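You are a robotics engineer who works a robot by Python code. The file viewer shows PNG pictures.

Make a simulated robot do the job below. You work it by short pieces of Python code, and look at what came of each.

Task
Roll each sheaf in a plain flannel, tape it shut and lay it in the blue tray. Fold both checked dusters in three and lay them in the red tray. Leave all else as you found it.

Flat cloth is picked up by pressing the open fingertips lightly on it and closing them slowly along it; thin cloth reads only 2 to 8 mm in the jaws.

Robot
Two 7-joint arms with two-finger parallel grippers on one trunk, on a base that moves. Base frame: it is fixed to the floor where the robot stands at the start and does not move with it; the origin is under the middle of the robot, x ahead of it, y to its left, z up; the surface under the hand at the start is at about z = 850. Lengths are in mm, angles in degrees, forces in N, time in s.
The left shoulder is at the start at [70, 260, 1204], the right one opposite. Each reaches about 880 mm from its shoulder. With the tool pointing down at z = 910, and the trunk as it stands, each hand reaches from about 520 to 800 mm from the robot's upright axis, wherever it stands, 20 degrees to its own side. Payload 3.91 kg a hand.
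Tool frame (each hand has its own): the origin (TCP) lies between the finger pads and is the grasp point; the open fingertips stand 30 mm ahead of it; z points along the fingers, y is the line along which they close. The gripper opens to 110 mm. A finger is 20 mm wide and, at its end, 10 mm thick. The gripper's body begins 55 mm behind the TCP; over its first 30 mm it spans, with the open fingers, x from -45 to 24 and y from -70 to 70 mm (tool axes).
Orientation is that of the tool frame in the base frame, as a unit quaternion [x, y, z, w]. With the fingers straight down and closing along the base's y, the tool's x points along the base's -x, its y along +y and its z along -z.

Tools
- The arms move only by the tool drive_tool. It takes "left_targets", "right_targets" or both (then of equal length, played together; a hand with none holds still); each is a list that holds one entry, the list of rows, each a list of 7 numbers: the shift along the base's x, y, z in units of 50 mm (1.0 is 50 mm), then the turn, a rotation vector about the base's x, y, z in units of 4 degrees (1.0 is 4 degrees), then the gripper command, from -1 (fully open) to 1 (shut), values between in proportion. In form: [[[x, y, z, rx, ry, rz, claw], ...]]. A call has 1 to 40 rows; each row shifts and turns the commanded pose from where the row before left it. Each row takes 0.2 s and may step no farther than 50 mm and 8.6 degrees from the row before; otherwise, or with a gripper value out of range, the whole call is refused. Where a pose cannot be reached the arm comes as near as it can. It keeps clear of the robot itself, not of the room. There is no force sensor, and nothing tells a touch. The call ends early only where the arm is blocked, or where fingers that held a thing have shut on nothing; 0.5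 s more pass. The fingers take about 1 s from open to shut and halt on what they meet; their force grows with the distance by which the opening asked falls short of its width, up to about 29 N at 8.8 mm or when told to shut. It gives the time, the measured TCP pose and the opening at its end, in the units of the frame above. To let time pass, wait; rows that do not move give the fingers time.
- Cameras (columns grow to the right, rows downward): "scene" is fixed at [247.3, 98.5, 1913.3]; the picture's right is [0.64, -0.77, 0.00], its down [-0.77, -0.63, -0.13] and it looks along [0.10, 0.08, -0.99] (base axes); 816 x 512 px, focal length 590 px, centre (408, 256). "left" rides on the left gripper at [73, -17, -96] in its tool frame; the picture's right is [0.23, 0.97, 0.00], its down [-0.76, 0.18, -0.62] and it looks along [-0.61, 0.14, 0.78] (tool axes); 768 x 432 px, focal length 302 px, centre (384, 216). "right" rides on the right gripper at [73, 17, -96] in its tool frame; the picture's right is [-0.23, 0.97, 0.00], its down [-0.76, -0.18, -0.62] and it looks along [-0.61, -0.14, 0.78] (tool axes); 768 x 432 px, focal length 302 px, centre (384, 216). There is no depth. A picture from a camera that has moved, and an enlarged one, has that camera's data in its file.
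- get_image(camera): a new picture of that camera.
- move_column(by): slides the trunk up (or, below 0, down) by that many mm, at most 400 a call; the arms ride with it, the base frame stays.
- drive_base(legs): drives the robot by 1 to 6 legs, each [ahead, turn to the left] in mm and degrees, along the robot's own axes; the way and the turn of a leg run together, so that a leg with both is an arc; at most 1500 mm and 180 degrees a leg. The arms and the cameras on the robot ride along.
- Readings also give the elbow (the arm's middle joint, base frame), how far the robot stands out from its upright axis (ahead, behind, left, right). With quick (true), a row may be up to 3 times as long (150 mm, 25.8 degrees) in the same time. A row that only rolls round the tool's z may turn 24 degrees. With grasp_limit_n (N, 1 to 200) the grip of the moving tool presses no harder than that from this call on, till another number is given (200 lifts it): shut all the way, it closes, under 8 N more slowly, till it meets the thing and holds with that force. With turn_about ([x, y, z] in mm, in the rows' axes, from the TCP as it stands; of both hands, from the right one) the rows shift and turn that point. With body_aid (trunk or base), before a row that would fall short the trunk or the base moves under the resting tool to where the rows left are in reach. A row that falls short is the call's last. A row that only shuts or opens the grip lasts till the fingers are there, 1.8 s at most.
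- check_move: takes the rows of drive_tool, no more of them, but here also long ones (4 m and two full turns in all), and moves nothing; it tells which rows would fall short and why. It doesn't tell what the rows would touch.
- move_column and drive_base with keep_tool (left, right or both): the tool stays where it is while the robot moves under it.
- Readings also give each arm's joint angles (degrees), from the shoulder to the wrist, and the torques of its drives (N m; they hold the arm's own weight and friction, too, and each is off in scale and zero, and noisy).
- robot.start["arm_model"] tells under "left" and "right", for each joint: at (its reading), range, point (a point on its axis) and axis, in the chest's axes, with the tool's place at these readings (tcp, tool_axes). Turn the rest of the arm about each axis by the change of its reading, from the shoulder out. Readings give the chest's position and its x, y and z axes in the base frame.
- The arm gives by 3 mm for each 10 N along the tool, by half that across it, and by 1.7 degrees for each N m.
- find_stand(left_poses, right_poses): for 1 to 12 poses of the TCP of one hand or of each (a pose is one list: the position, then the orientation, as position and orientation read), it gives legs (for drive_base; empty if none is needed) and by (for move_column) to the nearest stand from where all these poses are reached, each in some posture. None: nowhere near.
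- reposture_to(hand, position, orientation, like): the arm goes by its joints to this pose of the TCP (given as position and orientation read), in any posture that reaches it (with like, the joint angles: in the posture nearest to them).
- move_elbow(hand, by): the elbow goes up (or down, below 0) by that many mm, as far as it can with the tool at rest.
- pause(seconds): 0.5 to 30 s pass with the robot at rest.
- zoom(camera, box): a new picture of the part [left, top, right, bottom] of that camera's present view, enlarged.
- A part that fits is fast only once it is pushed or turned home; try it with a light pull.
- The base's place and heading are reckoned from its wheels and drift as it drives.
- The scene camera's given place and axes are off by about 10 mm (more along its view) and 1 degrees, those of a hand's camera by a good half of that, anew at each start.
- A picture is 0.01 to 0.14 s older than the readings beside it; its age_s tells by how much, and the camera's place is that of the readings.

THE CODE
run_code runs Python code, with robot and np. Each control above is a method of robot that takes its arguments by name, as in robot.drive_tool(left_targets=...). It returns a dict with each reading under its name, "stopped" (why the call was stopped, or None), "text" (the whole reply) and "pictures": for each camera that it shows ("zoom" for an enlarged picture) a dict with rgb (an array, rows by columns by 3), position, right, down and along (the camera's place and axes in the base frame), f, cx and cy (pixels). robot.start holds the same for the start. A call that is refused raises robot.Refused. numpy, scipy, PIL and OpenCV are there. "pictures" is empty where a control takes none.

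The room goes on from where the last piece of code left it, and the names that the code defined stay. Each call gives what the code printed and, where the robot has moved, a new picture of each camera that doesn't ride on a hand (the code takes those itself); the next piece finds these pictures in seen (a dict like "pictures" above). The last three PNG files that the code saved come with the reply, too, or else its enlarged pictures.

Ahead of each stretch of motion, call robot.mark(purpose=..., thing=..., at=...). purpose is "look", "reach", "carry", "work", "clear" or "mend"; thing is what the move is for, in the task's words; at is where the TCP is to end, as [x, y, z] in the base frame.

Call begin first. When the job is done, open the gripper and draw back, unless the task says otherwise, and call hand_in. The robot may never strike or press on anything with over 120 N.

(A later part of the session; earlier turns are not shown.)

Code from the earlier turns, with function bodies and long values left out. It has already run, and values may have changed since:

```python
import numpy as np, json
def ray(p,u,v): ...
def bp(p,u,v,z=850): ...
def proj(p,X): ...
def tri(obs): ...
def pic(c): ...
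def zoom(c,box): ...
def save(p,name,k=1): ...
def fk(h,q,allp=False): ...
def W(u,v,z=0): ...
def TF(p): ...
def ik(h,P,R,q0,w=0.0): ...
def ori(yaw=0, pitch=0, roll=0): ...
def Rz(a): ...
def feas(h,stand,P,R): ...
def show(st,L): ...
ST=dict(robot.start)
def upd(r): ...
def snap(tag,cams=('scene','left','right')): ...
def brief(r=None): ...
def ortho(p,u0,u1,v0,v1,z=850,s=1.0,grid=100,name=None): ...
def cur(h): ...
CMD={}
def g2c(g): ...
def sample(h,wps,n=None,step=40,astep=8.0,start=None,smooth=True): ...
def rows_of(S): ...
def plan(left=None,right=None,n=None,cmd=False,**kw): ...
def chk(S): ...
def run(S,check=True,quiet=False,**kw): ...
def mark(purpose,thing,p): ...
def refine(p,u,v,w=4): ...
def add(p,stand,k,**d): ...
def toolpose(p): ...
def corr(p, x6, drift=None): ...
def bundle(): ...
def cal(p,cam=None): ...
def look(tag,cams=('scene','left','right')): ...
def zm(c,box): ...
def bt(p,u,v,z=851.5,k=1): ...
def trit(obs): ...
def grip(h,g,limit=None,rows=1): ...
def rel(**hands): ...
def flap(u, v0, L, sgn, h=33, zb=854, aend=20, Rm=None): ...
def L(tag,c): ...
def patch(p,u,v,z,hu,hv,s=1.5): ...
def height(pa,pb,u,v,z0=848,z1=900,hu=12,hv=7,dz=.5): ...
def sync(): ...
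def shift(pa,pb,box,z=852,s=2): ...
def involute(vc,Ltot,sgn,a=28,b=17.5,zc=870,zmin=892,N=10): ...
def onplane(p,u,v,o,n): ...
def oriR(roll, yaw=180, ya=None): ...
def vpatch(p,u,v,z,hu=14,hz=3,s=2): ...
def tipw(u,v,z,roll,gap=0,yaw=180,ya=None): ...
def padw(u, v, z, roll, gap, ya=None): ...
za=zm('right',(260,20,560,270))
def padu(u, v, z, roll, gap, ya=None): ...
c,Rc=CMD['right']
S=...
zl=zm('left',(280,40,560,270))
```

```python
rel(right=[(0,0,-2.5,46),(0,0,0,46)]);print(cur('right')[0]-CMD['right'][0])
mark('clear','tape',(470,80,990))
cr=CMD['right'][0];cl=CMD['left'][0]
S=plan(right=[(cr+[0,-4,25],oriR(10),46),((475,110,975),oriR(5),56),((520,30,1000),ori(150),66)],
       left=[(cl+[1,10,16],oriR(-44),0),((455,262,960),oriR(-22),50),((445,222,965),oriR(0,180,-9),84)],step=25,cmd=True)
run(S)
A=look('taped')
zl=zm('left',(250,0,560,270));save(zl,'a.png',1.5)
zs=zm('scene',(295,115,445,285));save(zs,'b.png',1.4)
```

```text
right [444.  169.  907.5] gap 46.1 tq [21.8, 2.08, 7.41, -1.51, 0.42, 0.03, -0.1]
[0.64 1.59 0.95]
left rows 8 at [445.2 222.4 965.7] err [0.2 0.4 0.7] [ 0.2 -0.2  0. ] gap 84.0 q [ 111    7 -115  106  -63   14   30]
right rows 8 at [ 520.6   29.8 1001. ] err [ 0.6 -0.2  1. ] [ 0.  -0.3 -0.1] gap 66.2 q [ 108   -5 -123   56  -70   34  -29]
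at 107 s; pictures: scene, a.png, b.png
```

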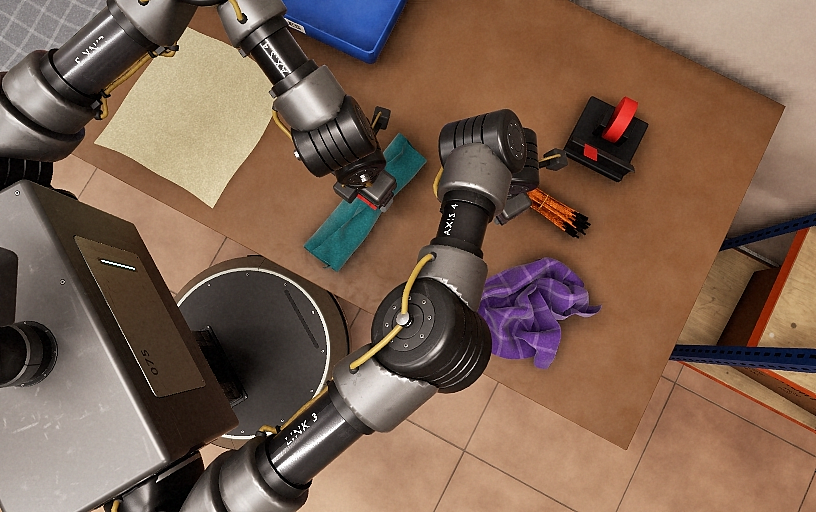

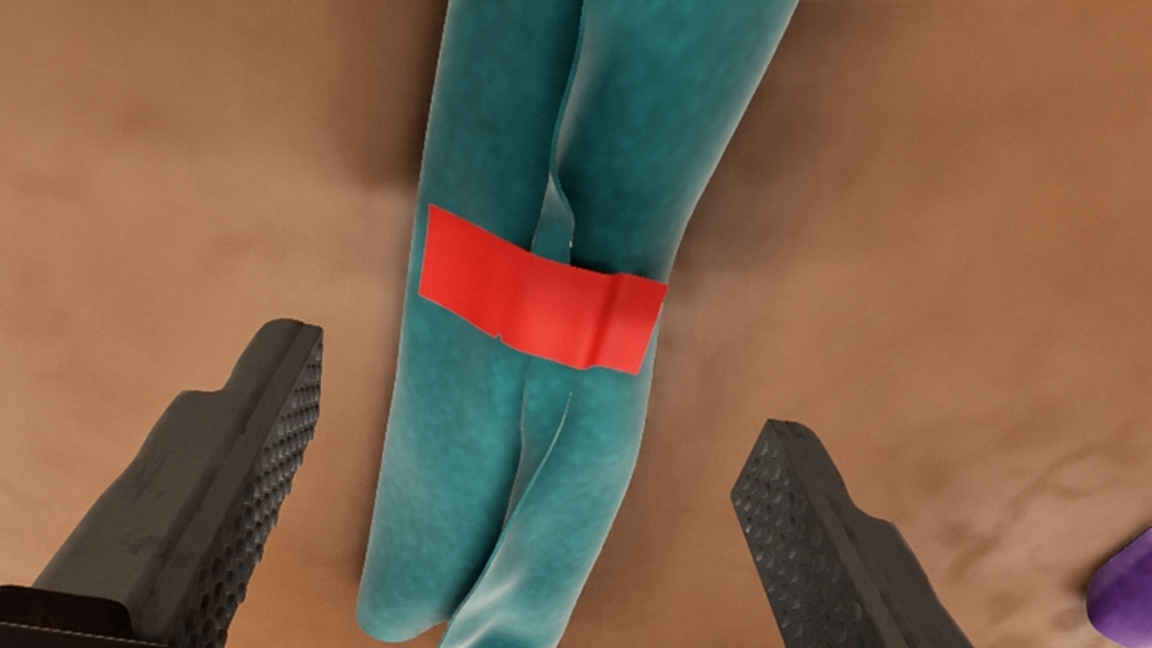

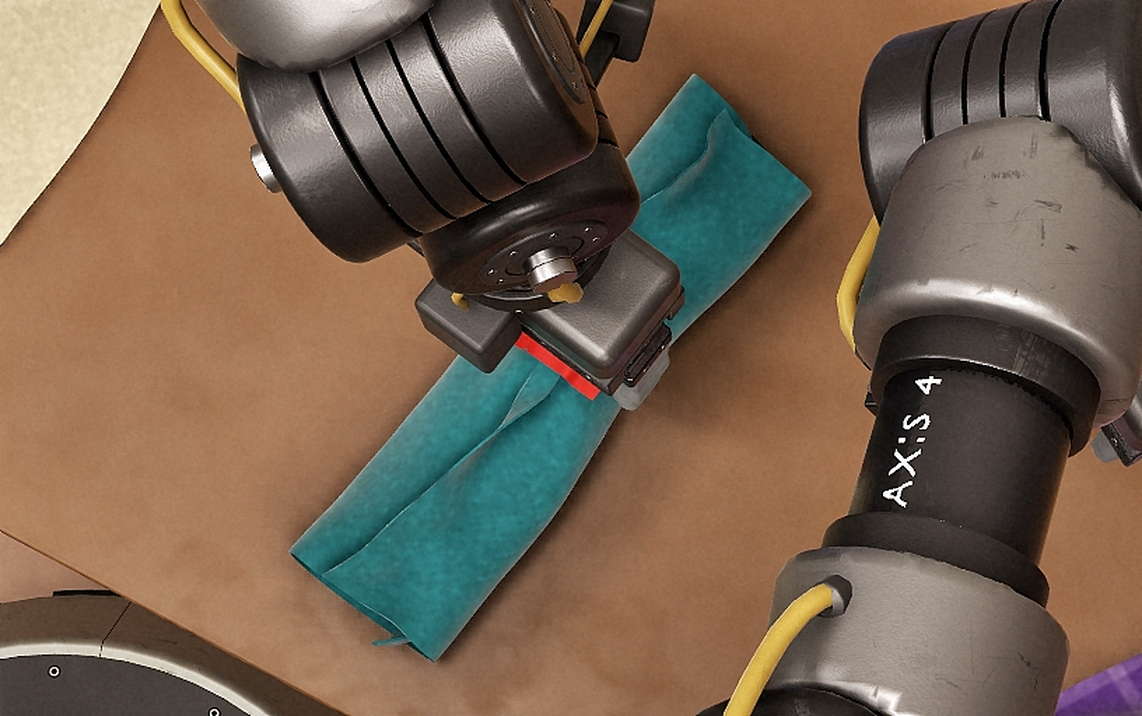

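```python
print(proj(A['right'],W(450,215,887)))
uv=proj(A['right'],W(450,215,887))
zr=zm('right',(max(0,uv[0]-60),uv[1]-45,max(0,uv[0]-60)+130,uv[1]+45));save(zr,'a.png',1.7)
zl2=zm('left',(340,65,460,175));save(zl2,'b.png',1.7)
zs2=zm('scene',(345,180,390,220));save(zs2,'c.png',1.2)
```

```text
[312.91 276.53]
at 107 s; pictures: a.png, b.png, c.png
```

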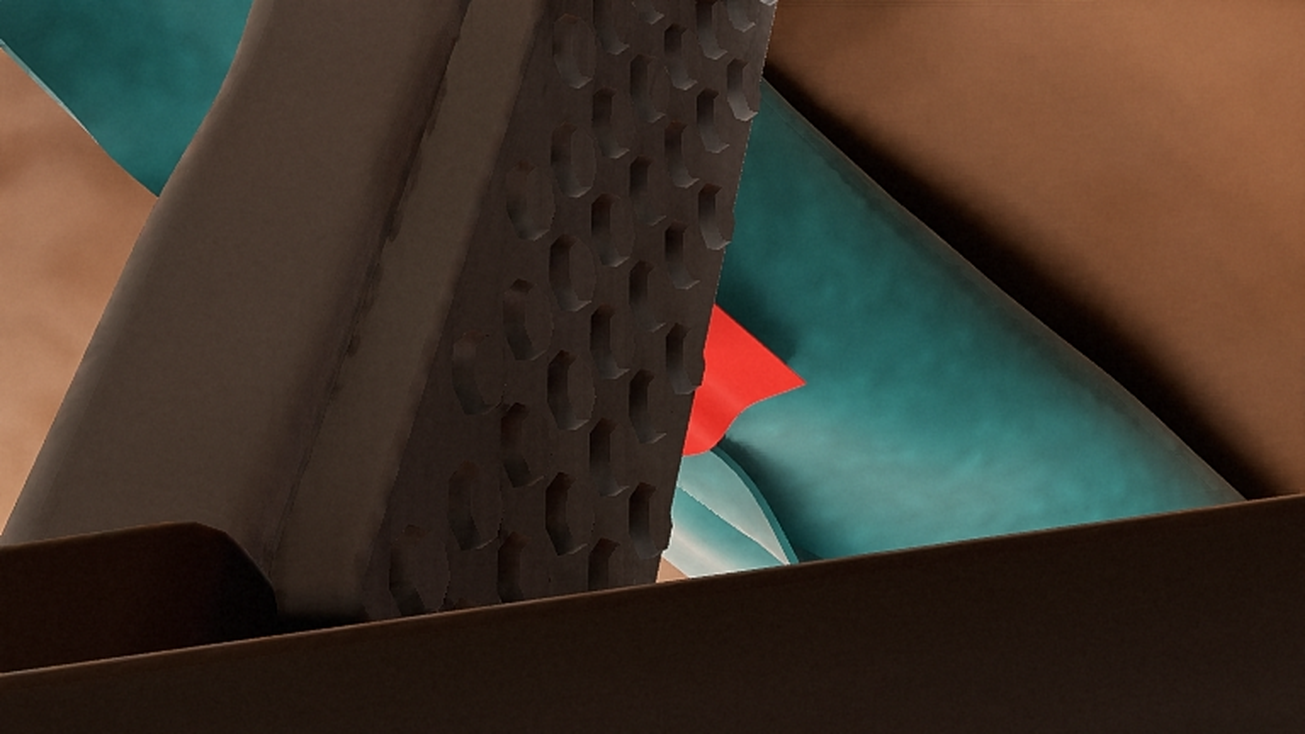

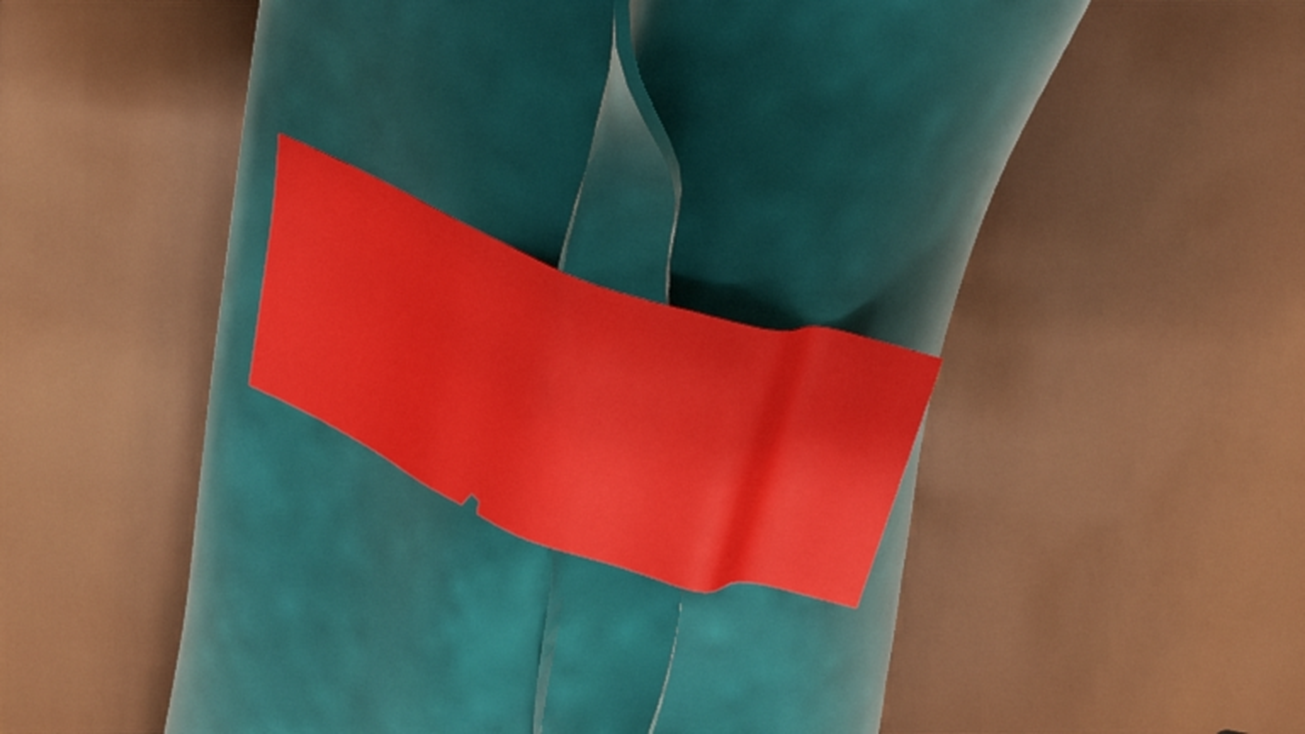

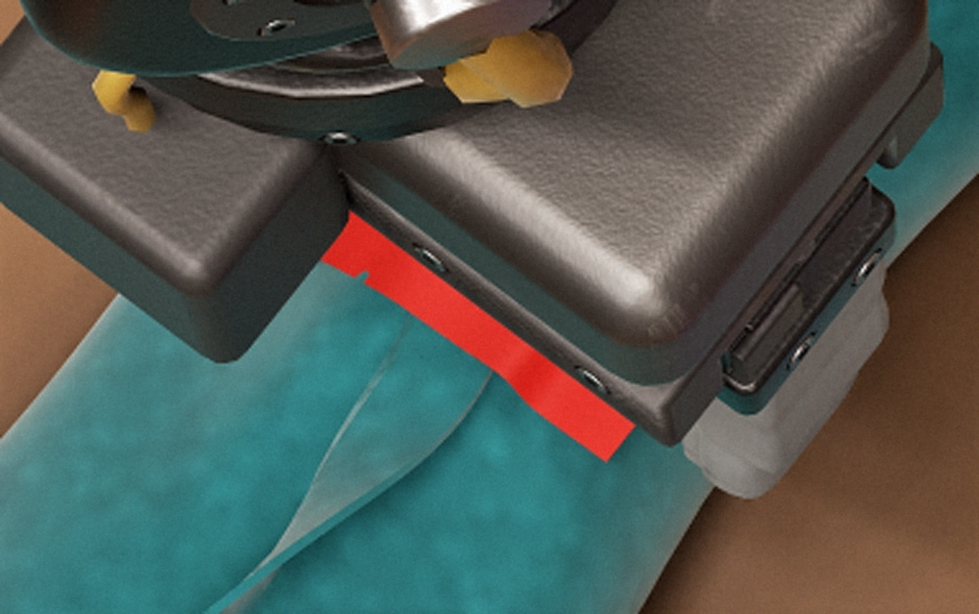

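```python
print('near right corner',trit([(zl2,858/1.7,607/1.7),(zs2,608/1.2,461/1.2),(zr,806/1.7,384/1.7)]))
print('kink',trit([(zl2,738/1.7,583/1.7),(zs2,538/1.2,410/1.2),(zr,745/1.7,410/1.7)]))
print('hump',trit([(zl2,700/1.7,592/1.7),(zs2,497/1.2,372/1.2),(zr,700/1.7,455/1.7)]))
for u in(425,):print([(v,)+height(zs2,zl,u,v,z0=870,z1=900,dz=.5,hu=6,hv=3) for v in(240,232,212,206,200)])
save(np.hstack([ortho(p,290,600,150,300,z=872,s=3,grid=10) for p in(zs,zl)]),'a.png')
l2=L('face','left');save(ortho(l2,600,980,280,800,z=851,s=2,grid=50),'b.png')
```

```text
near right corner (array([433. , 195.3, 889.8]), [array([0.8, 3.4]), array([-2.5, -6.1]), array([ 2.3, -2.5])])
kink (array([434.4, 206.1, 888.8]), [array([4.4, 2.7]), array([-6.4, -6.4]), array([ 1.8, -2.7])])
hump (array([435.8, 211.1, 894.3]), [array([-1.3,  3.4]), array([-0.5, -9. ]), array([ 4.7, -2.2])])
[(240, 876.5, 0.71), (232, 876.5, 0.47), (212, 894.0, 0.58), (206, 885.5, 0.57), (200, 884.5, 0.81)]
at 107 s; pictures: a.png, b.png
```

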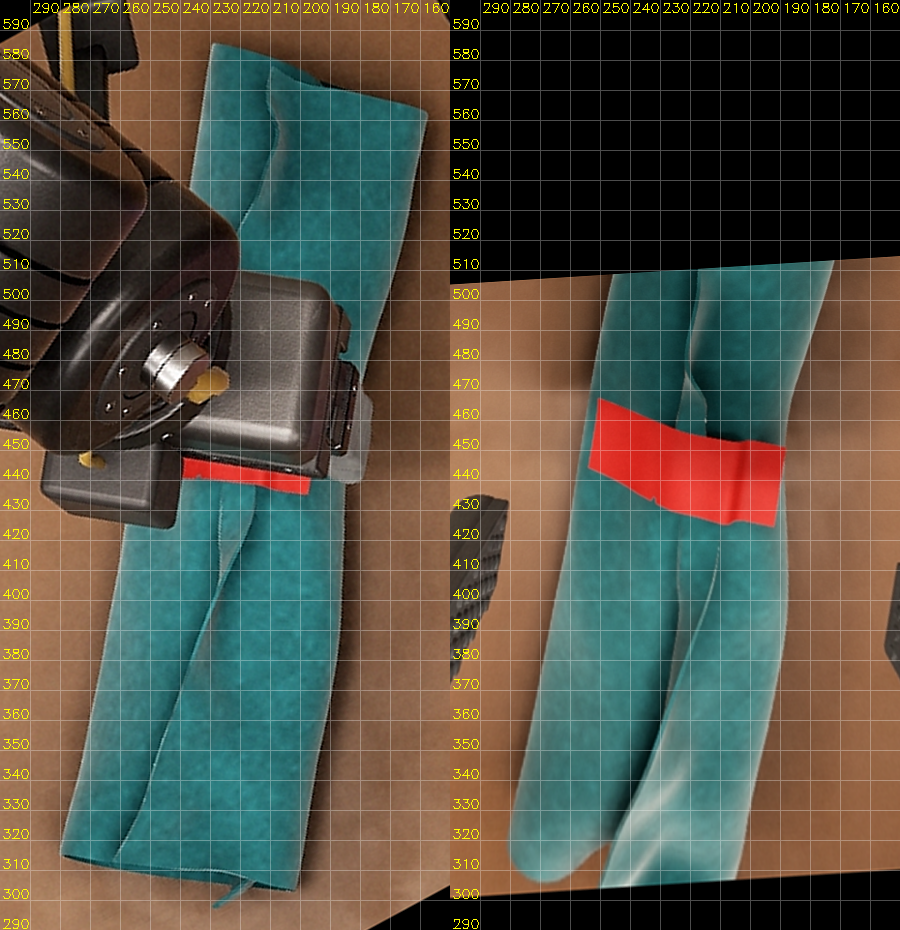

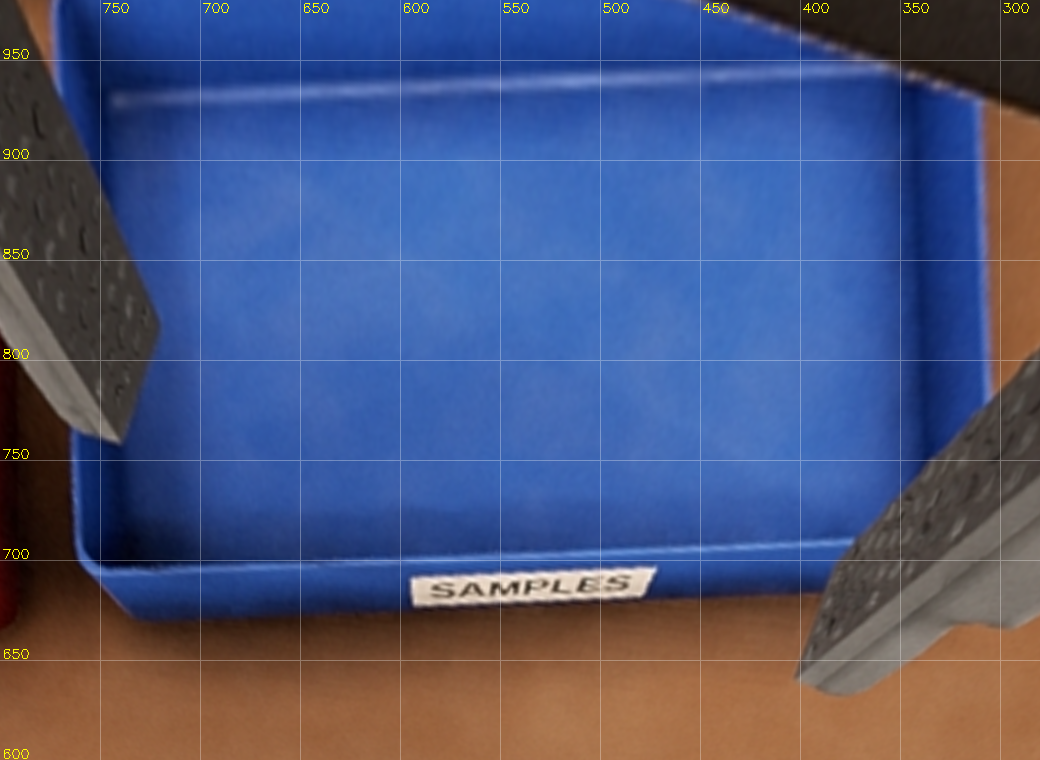

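```python
YA=-9
mark('work','tape',(445.5,216.5,909))
run(plan(left=[((445.5,217,935),oriR(0),40),((445.5,216.5,916),oriR(0),40),((445.5,216.5,911),oriR(0),40)],step=10,cmd=True))
for i in range(4):
    rel(left=[(0,0,-2.2,40)]);e=cur('left')[0]-CMD['left'][0];print(e)
    if e[2]>2.2:break
A=look('press',('left',))
save(zm('left',(290,70,520,260)),'a.png',1.5)
```

```text
left rows 6 at [446.5 217.3 912.1] err [1.  0.8 1.1] [ 0.1 -0.1  0. ] gap 39.8 q [ 105    5 -118  103  -60    9   29]
left [446.7 217.6 909.7] gap 39.8 tq [15.8, 0.46, 6.98, -1.7, -0.03, -0.25, -0.12]
[1.15 1.12 0.9 ]
left [446.6 217.5 907.8] gap 39.8 tq [15.9, 0.33, 6.99, -1.79, 0.02, -0.2, -0.13]
[1.13 1.02 1.2 ]
left [446.7 217.7 906.9] gap 40.1 tq [14.71, -0.2, 6.53, -1.75, 0.07, -0.26, -0.08]
[1.17 1.22 2.5 ]
at 111 s; pictures: scene, a.png
```

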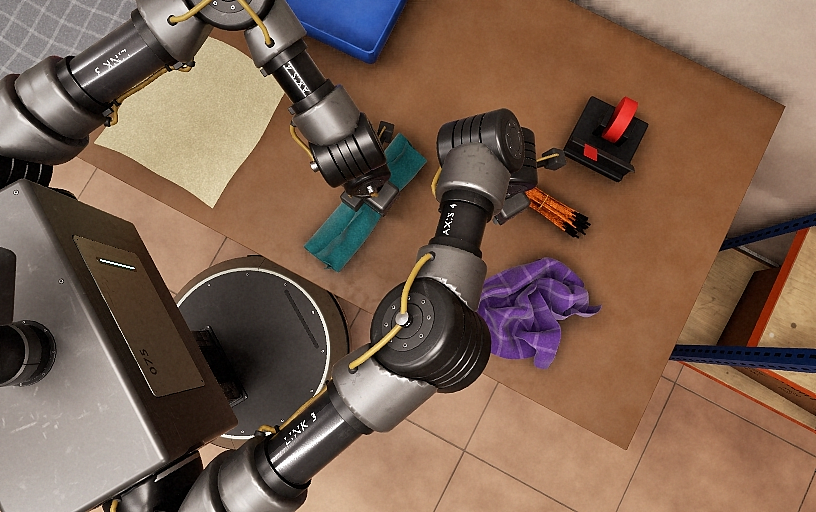

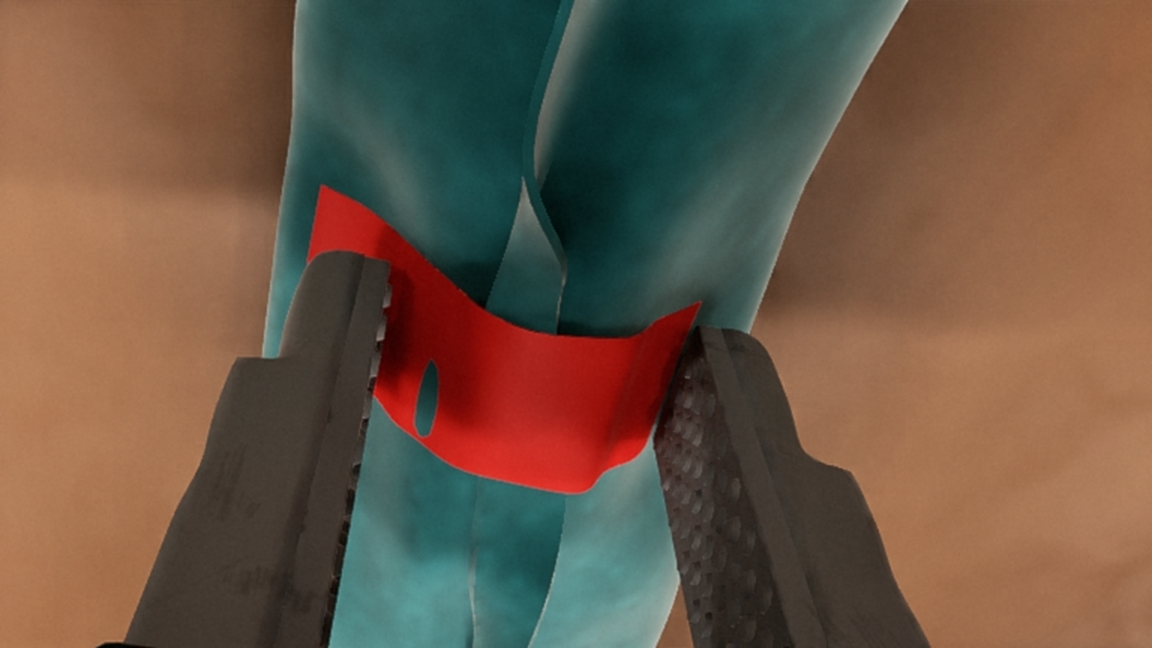

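```python
mark('reach','teal roll',(445,220,915))
rel(left=[(0,0,8,40),(0,1,5,62),(0,2,0,84),(0,0,0,84)])
A=look('press2',('left',));zl3=zm('left',(290,70,520,260))
save(zl3,'a.png',1.5)
```

```text
left [447.  220.4 917.9] gap 84.0 tq [16.3, 0.0, 7.08, -1.99, -0.06, -0.07, -0.09]
at 112 s; pictures: scene, a.png
```

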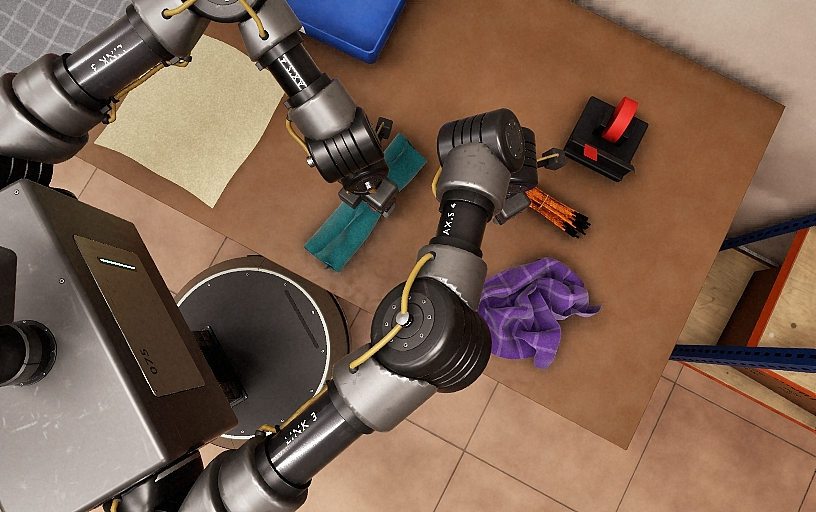

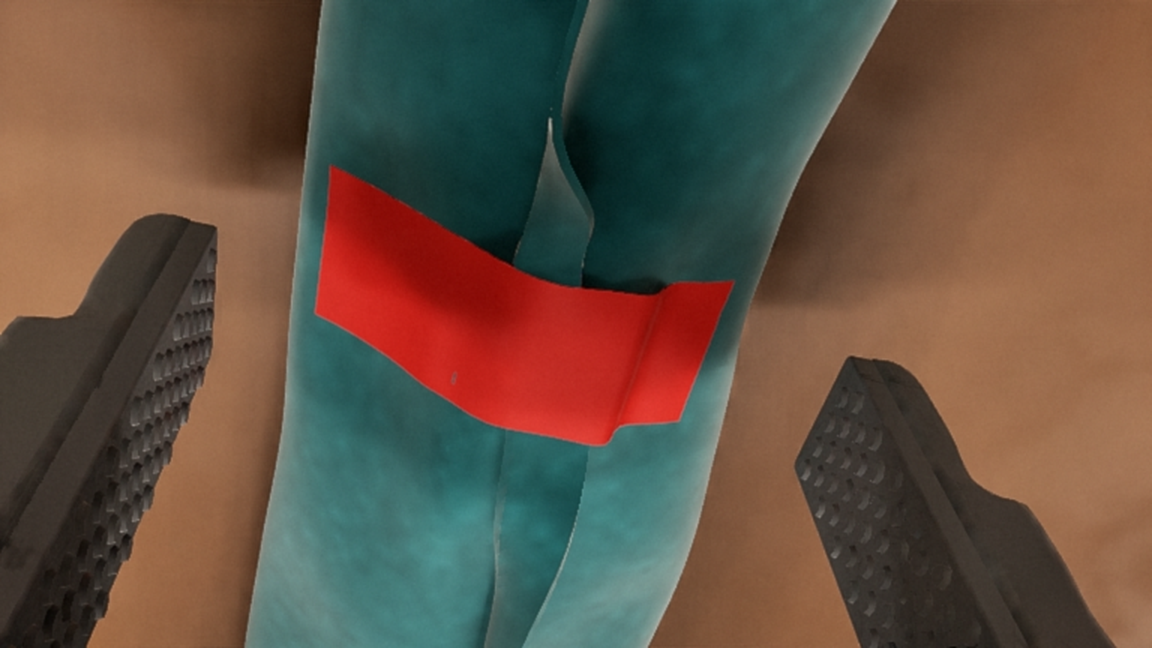

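```python
mark('reach','teal roll',(443,219,886))
run(plan(left=[((443,219,885.5),oriR(0),80)],step=16,cmd=True))
grip('left',0,12)
A=look('grasp1',('left',));save(zm('left',(270,70,560,290)),'a.png',1.5)
S=plan(left=[((446,224,925),oriR(0)),((520,320,975),ori(200)),((720,490,975),ori(255)),((808,540,945),ori(268)),((812,540,900),ori(268))],step=36,cmd=True)
print(len(S['left']),chk(S))
```

```text
left rows 3 at [444.1 220.3 885.7] err [1.1 1.3 0.2] [ 0.3 -0.1  0. ] gap 80.9 q [ 102    4 -120  102  -60    6   28]
gap [52.3] None
18 every row is in reach
at 115 s; pictures: scene, a.png
```

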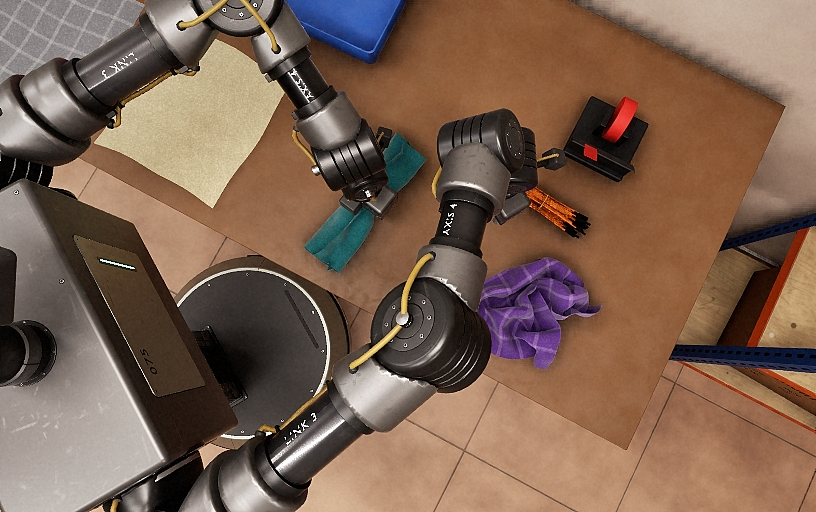

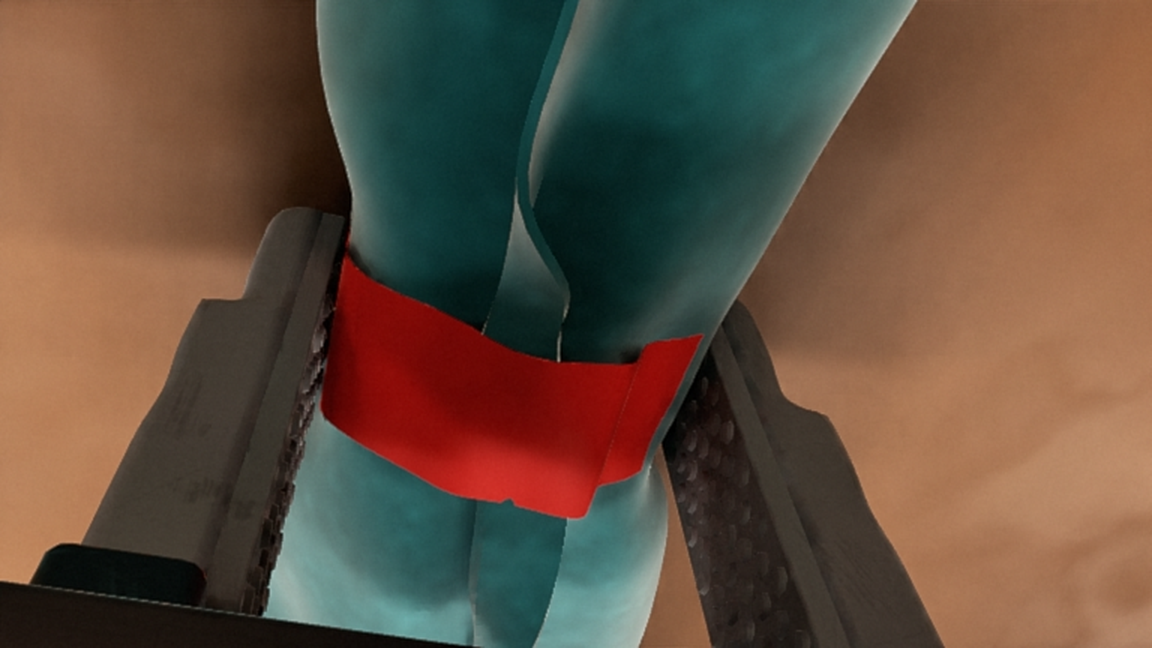

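```python
S=plan(left=[((446,224,925),oriR(0)),((520,320,975),ori(200)),((720,490,975),ori(255)),((808,540,948),ori(268)),((812,540,915),ori(268))],step=36,cmd=True)
mark('carry','teal roll',(812,540,889))
run(S)
A=look('tray1',('left',));save(A['left'],'a.png',1.6)
save(ortho(A['left'],640,980,300,780,z=855,s=2,grid=50),'b.png')
```

```text
left rows 16 at [813.4 541.9 915.3] err [1.4 1.9 0.3] [ 0.1 -0.1 -0.3] gap 52.1 q [ 100   36 -134   47  -66   31   43]
at 119 s; pictures: scene, a.png, b.png
```

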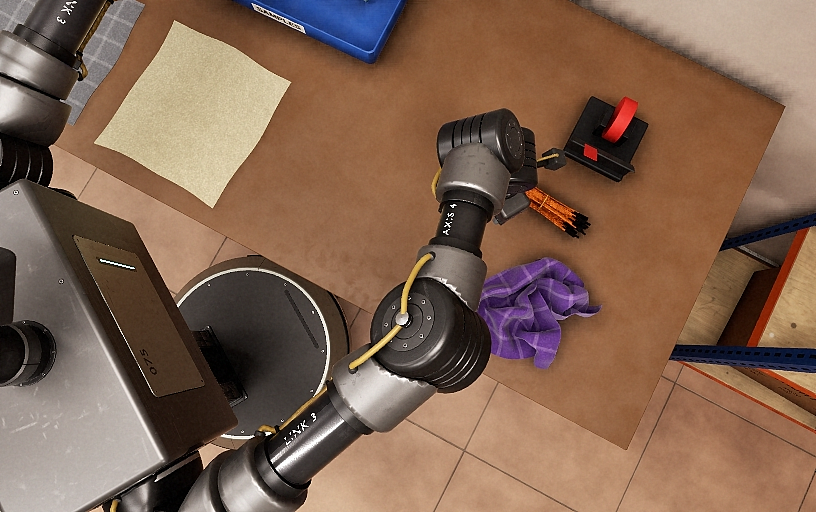

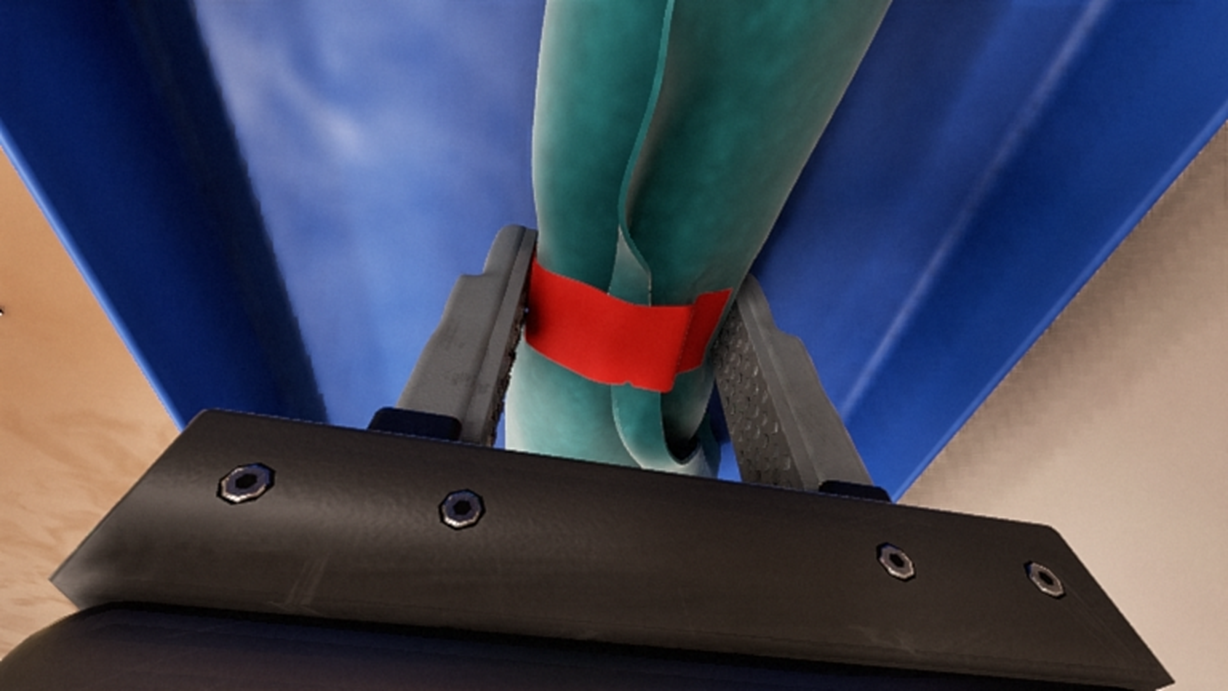

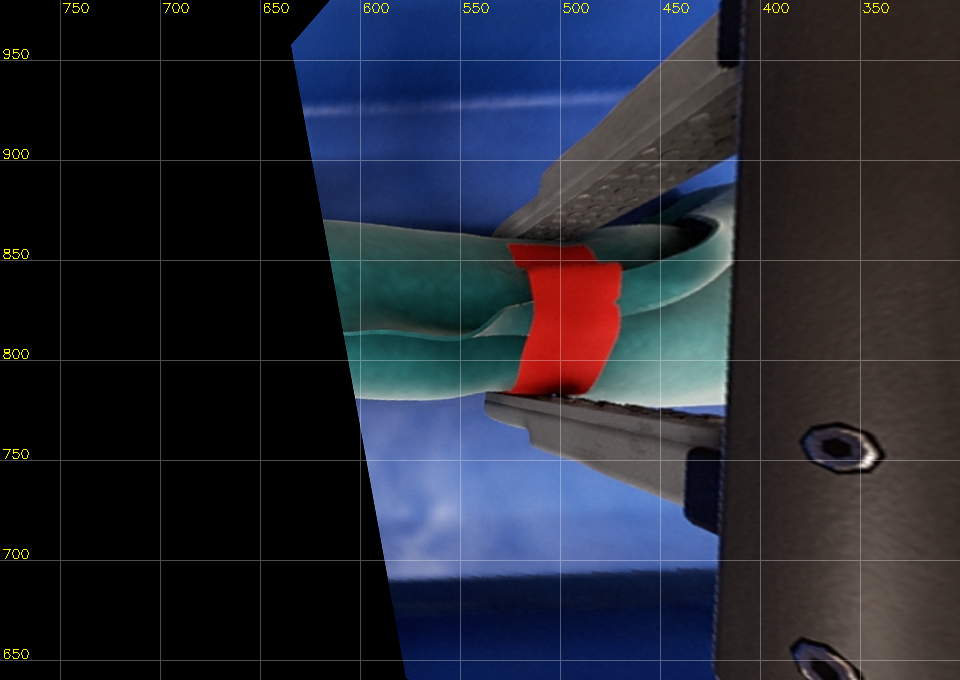

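```python
run(plan(left=[((820,540,900),ori(268)),((822,540,892),ori(268))],step=10,cmd=True))
for i in range(4):
    e=cur('left')[0]-CMD['left'][0]
    if e[2]>1.7:break
    rel(left=[(0,0,-2,0)])
print(cur('left')[0]-CMD['left'][0])
mark('clear','teal roll',(790,545,1010))
grip('left',76,200)
run(plan(left=[((820,540,935),ori(268),78),((770,520,1020),ori(268,10),78)],step=30,cmd=True))
A=look('tray2',('left',));save(A['left'],'a.png',1.6)
save(ortho(A['left'],640,980,300,780,z=878,s=2,grid=50),'b.png')
```

```text
left rows 3 at [823.7 541.  892.6] err [1.7 1.  0.6] [0.  0.  0.2] gap 52.1 q [  94   33 -131   36  -67   33   38]
left [823.5 541.3 890.7] gap 52.1 tq [18.04, -1.9, 3.13, -4.46, -0.19, -0.21, -0.14]
left [823.  541.2 890.4] gap 52.1 tq [17.13, -1.02, 3.46, -3.63, -0.22, -0.18, -0.07]
[1.02 1.18 2.4 ]
gap [76.1] None
left rows 5 at [ 770.5  521.4 1020.8] err [0.5 1.4 0.8] [ 0.2 -0.2  0.1] gap 79.2 q [ 116   47 -123   79  -75   11   59]
at 124 s; pictures: scene, a.png, b.png
```

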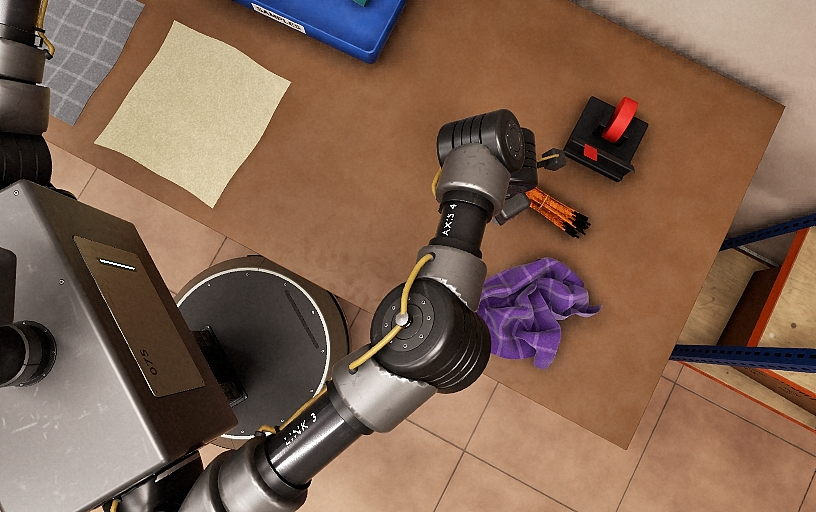

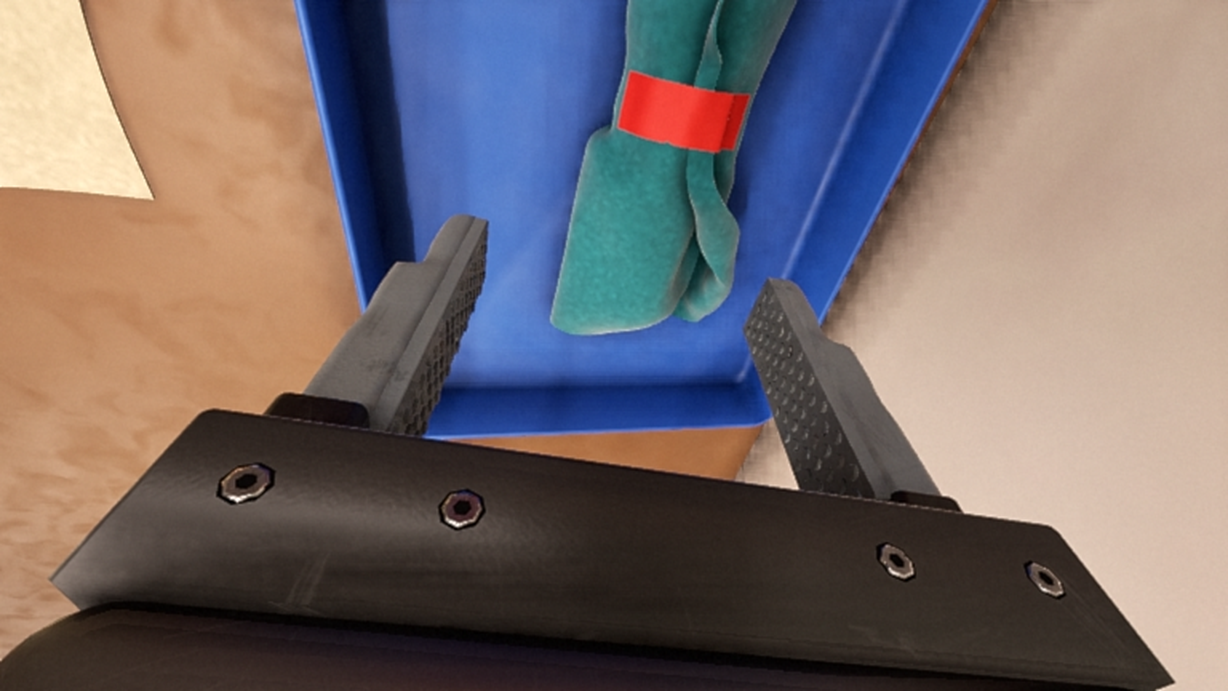

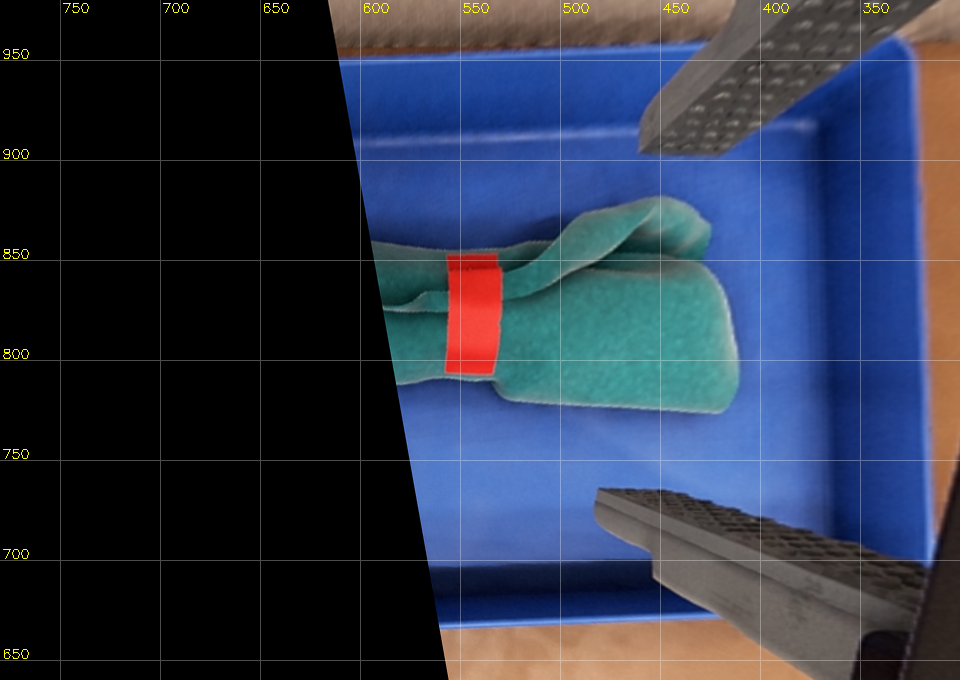

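```python
zl=zm('left',(330,0,520,220));save(zl,'a.png',1.7)
zs=zm('scene',(310,0,410,60));save(zs,'b.png',1.2)
save(look('x',('right',))['right'],'c.png',1.2)
```

```text
at 124 s; pictures: a.png, b.png, c.png
```

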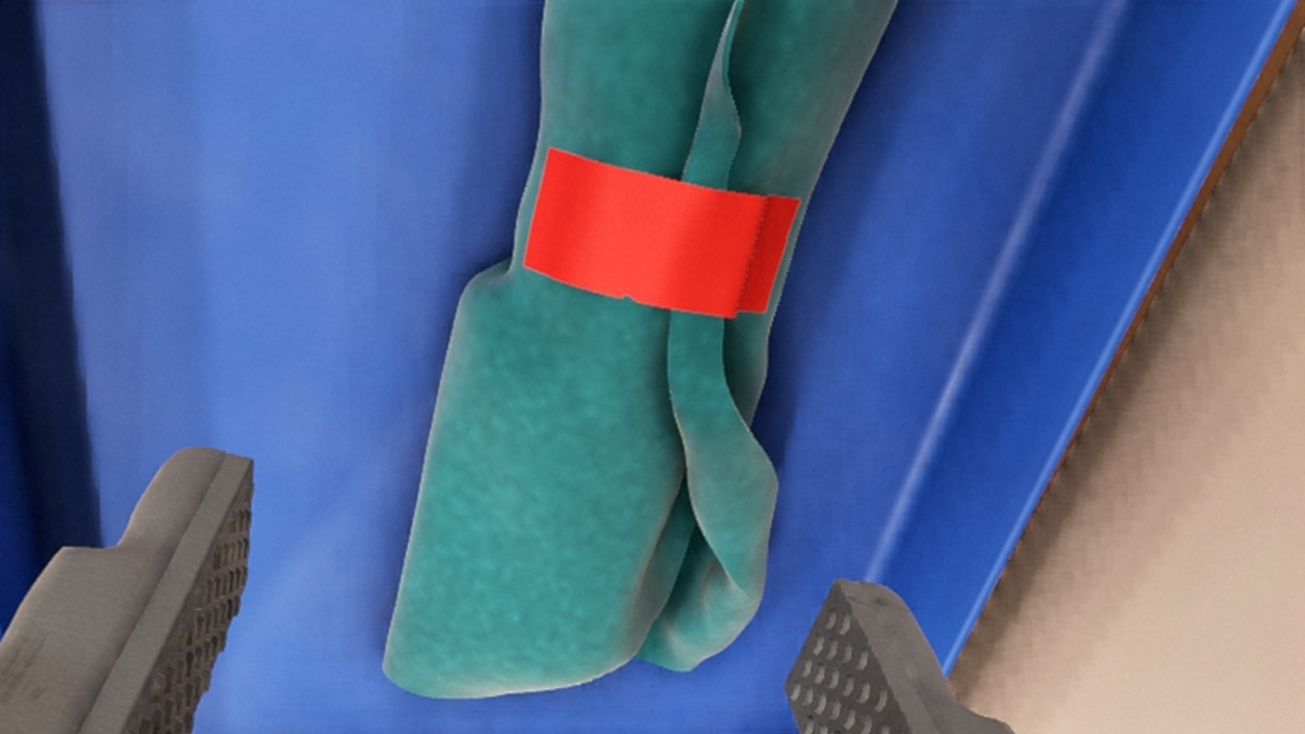

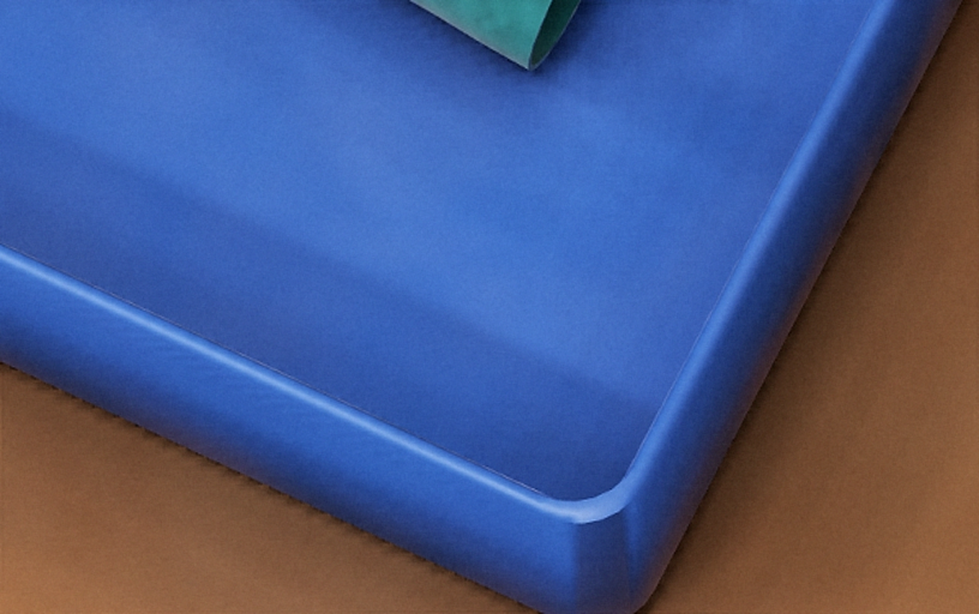

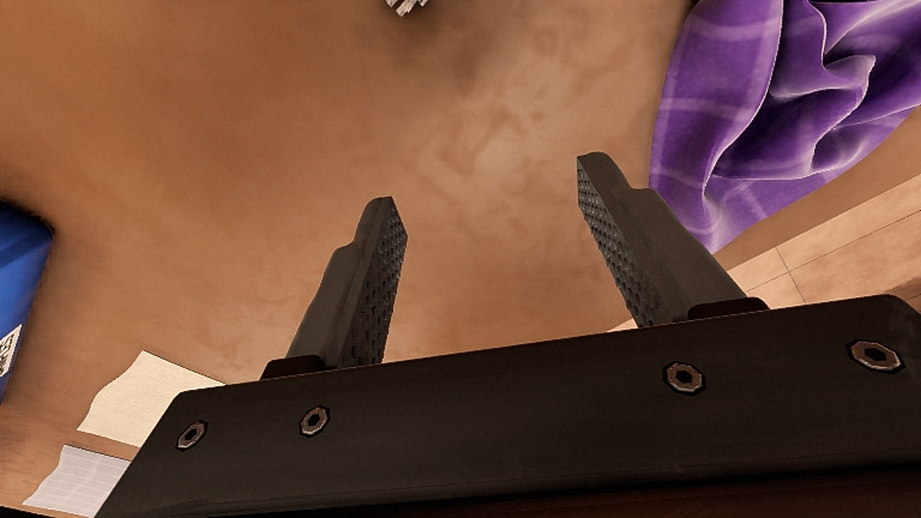

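```python
mark('mend','teal roll',(838,465,950))
run(plan(left=[((832,468,962),ori(268,12),90)],step=30,cmd=True))
B=look('tray3',('left',));zl2=zm('left',(280,0,560,290));save(zl2,'a.png',1.7)
save(np.vstack([ortho(p,760,920,390,580,z=880,s=3,grid=10) for p in(zl,zl2)]),'b.png')
for v in(500,480,460,440):
    print(v,[(u,)+height(zl,zl2,u,v,z0=855,z1=910,dz=1,hu=5,hv=10) for u in(790,805,820,835,845,855,865,875)])
```

```text
left rows 4 at [833.7 468.5 963.1] err [1.7 0.5 1.1] [-0.1 -0.1 -0.1] gap 90.2 q [ 104   34 -125   54  -66   15   52]
500 [(790, 880.0, 0.68), (805, 889.0, 0.56), (820, 894.0, 0.87), (835, 894.0, 0.95), (845, 891.0, 0.94), (855, 871.0, 0.86), (865, 881.0, 0.92), (875, 864.0, 0.94)]
480 [(790, 879.0, 0.85), (805, 878.0, 0.47), (820, 892.0, 0.78), (835, 893.0, 0.72), (845, 892.0, 0.91), (855, 894.0, 0.96), (865, 888.0, 0.67), (875, 884.0, 0.92)]
460 [(790, 900.0, 0.36), (805, 891.0, 0.62), (820, 895.0, 0.78), (835, 892.0, 0.71), (845, 880.0, 0.92), (855, 870.0, 0.8), (865, 893.0, 0.73), (875, 881.0, 0.72)]
440 [(790, 869.0, 0.53), (805, 891.0, 0.89), (820, 895.0, 0.9), (835, 891.0, 0.86), (845, 879.0, 0.67), (855, 870.0, 0.79), (865, 866.0, 0.95), (875, 878.0, 0.88)]
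at 126 s; pictures: scene, a.png, b.png
```

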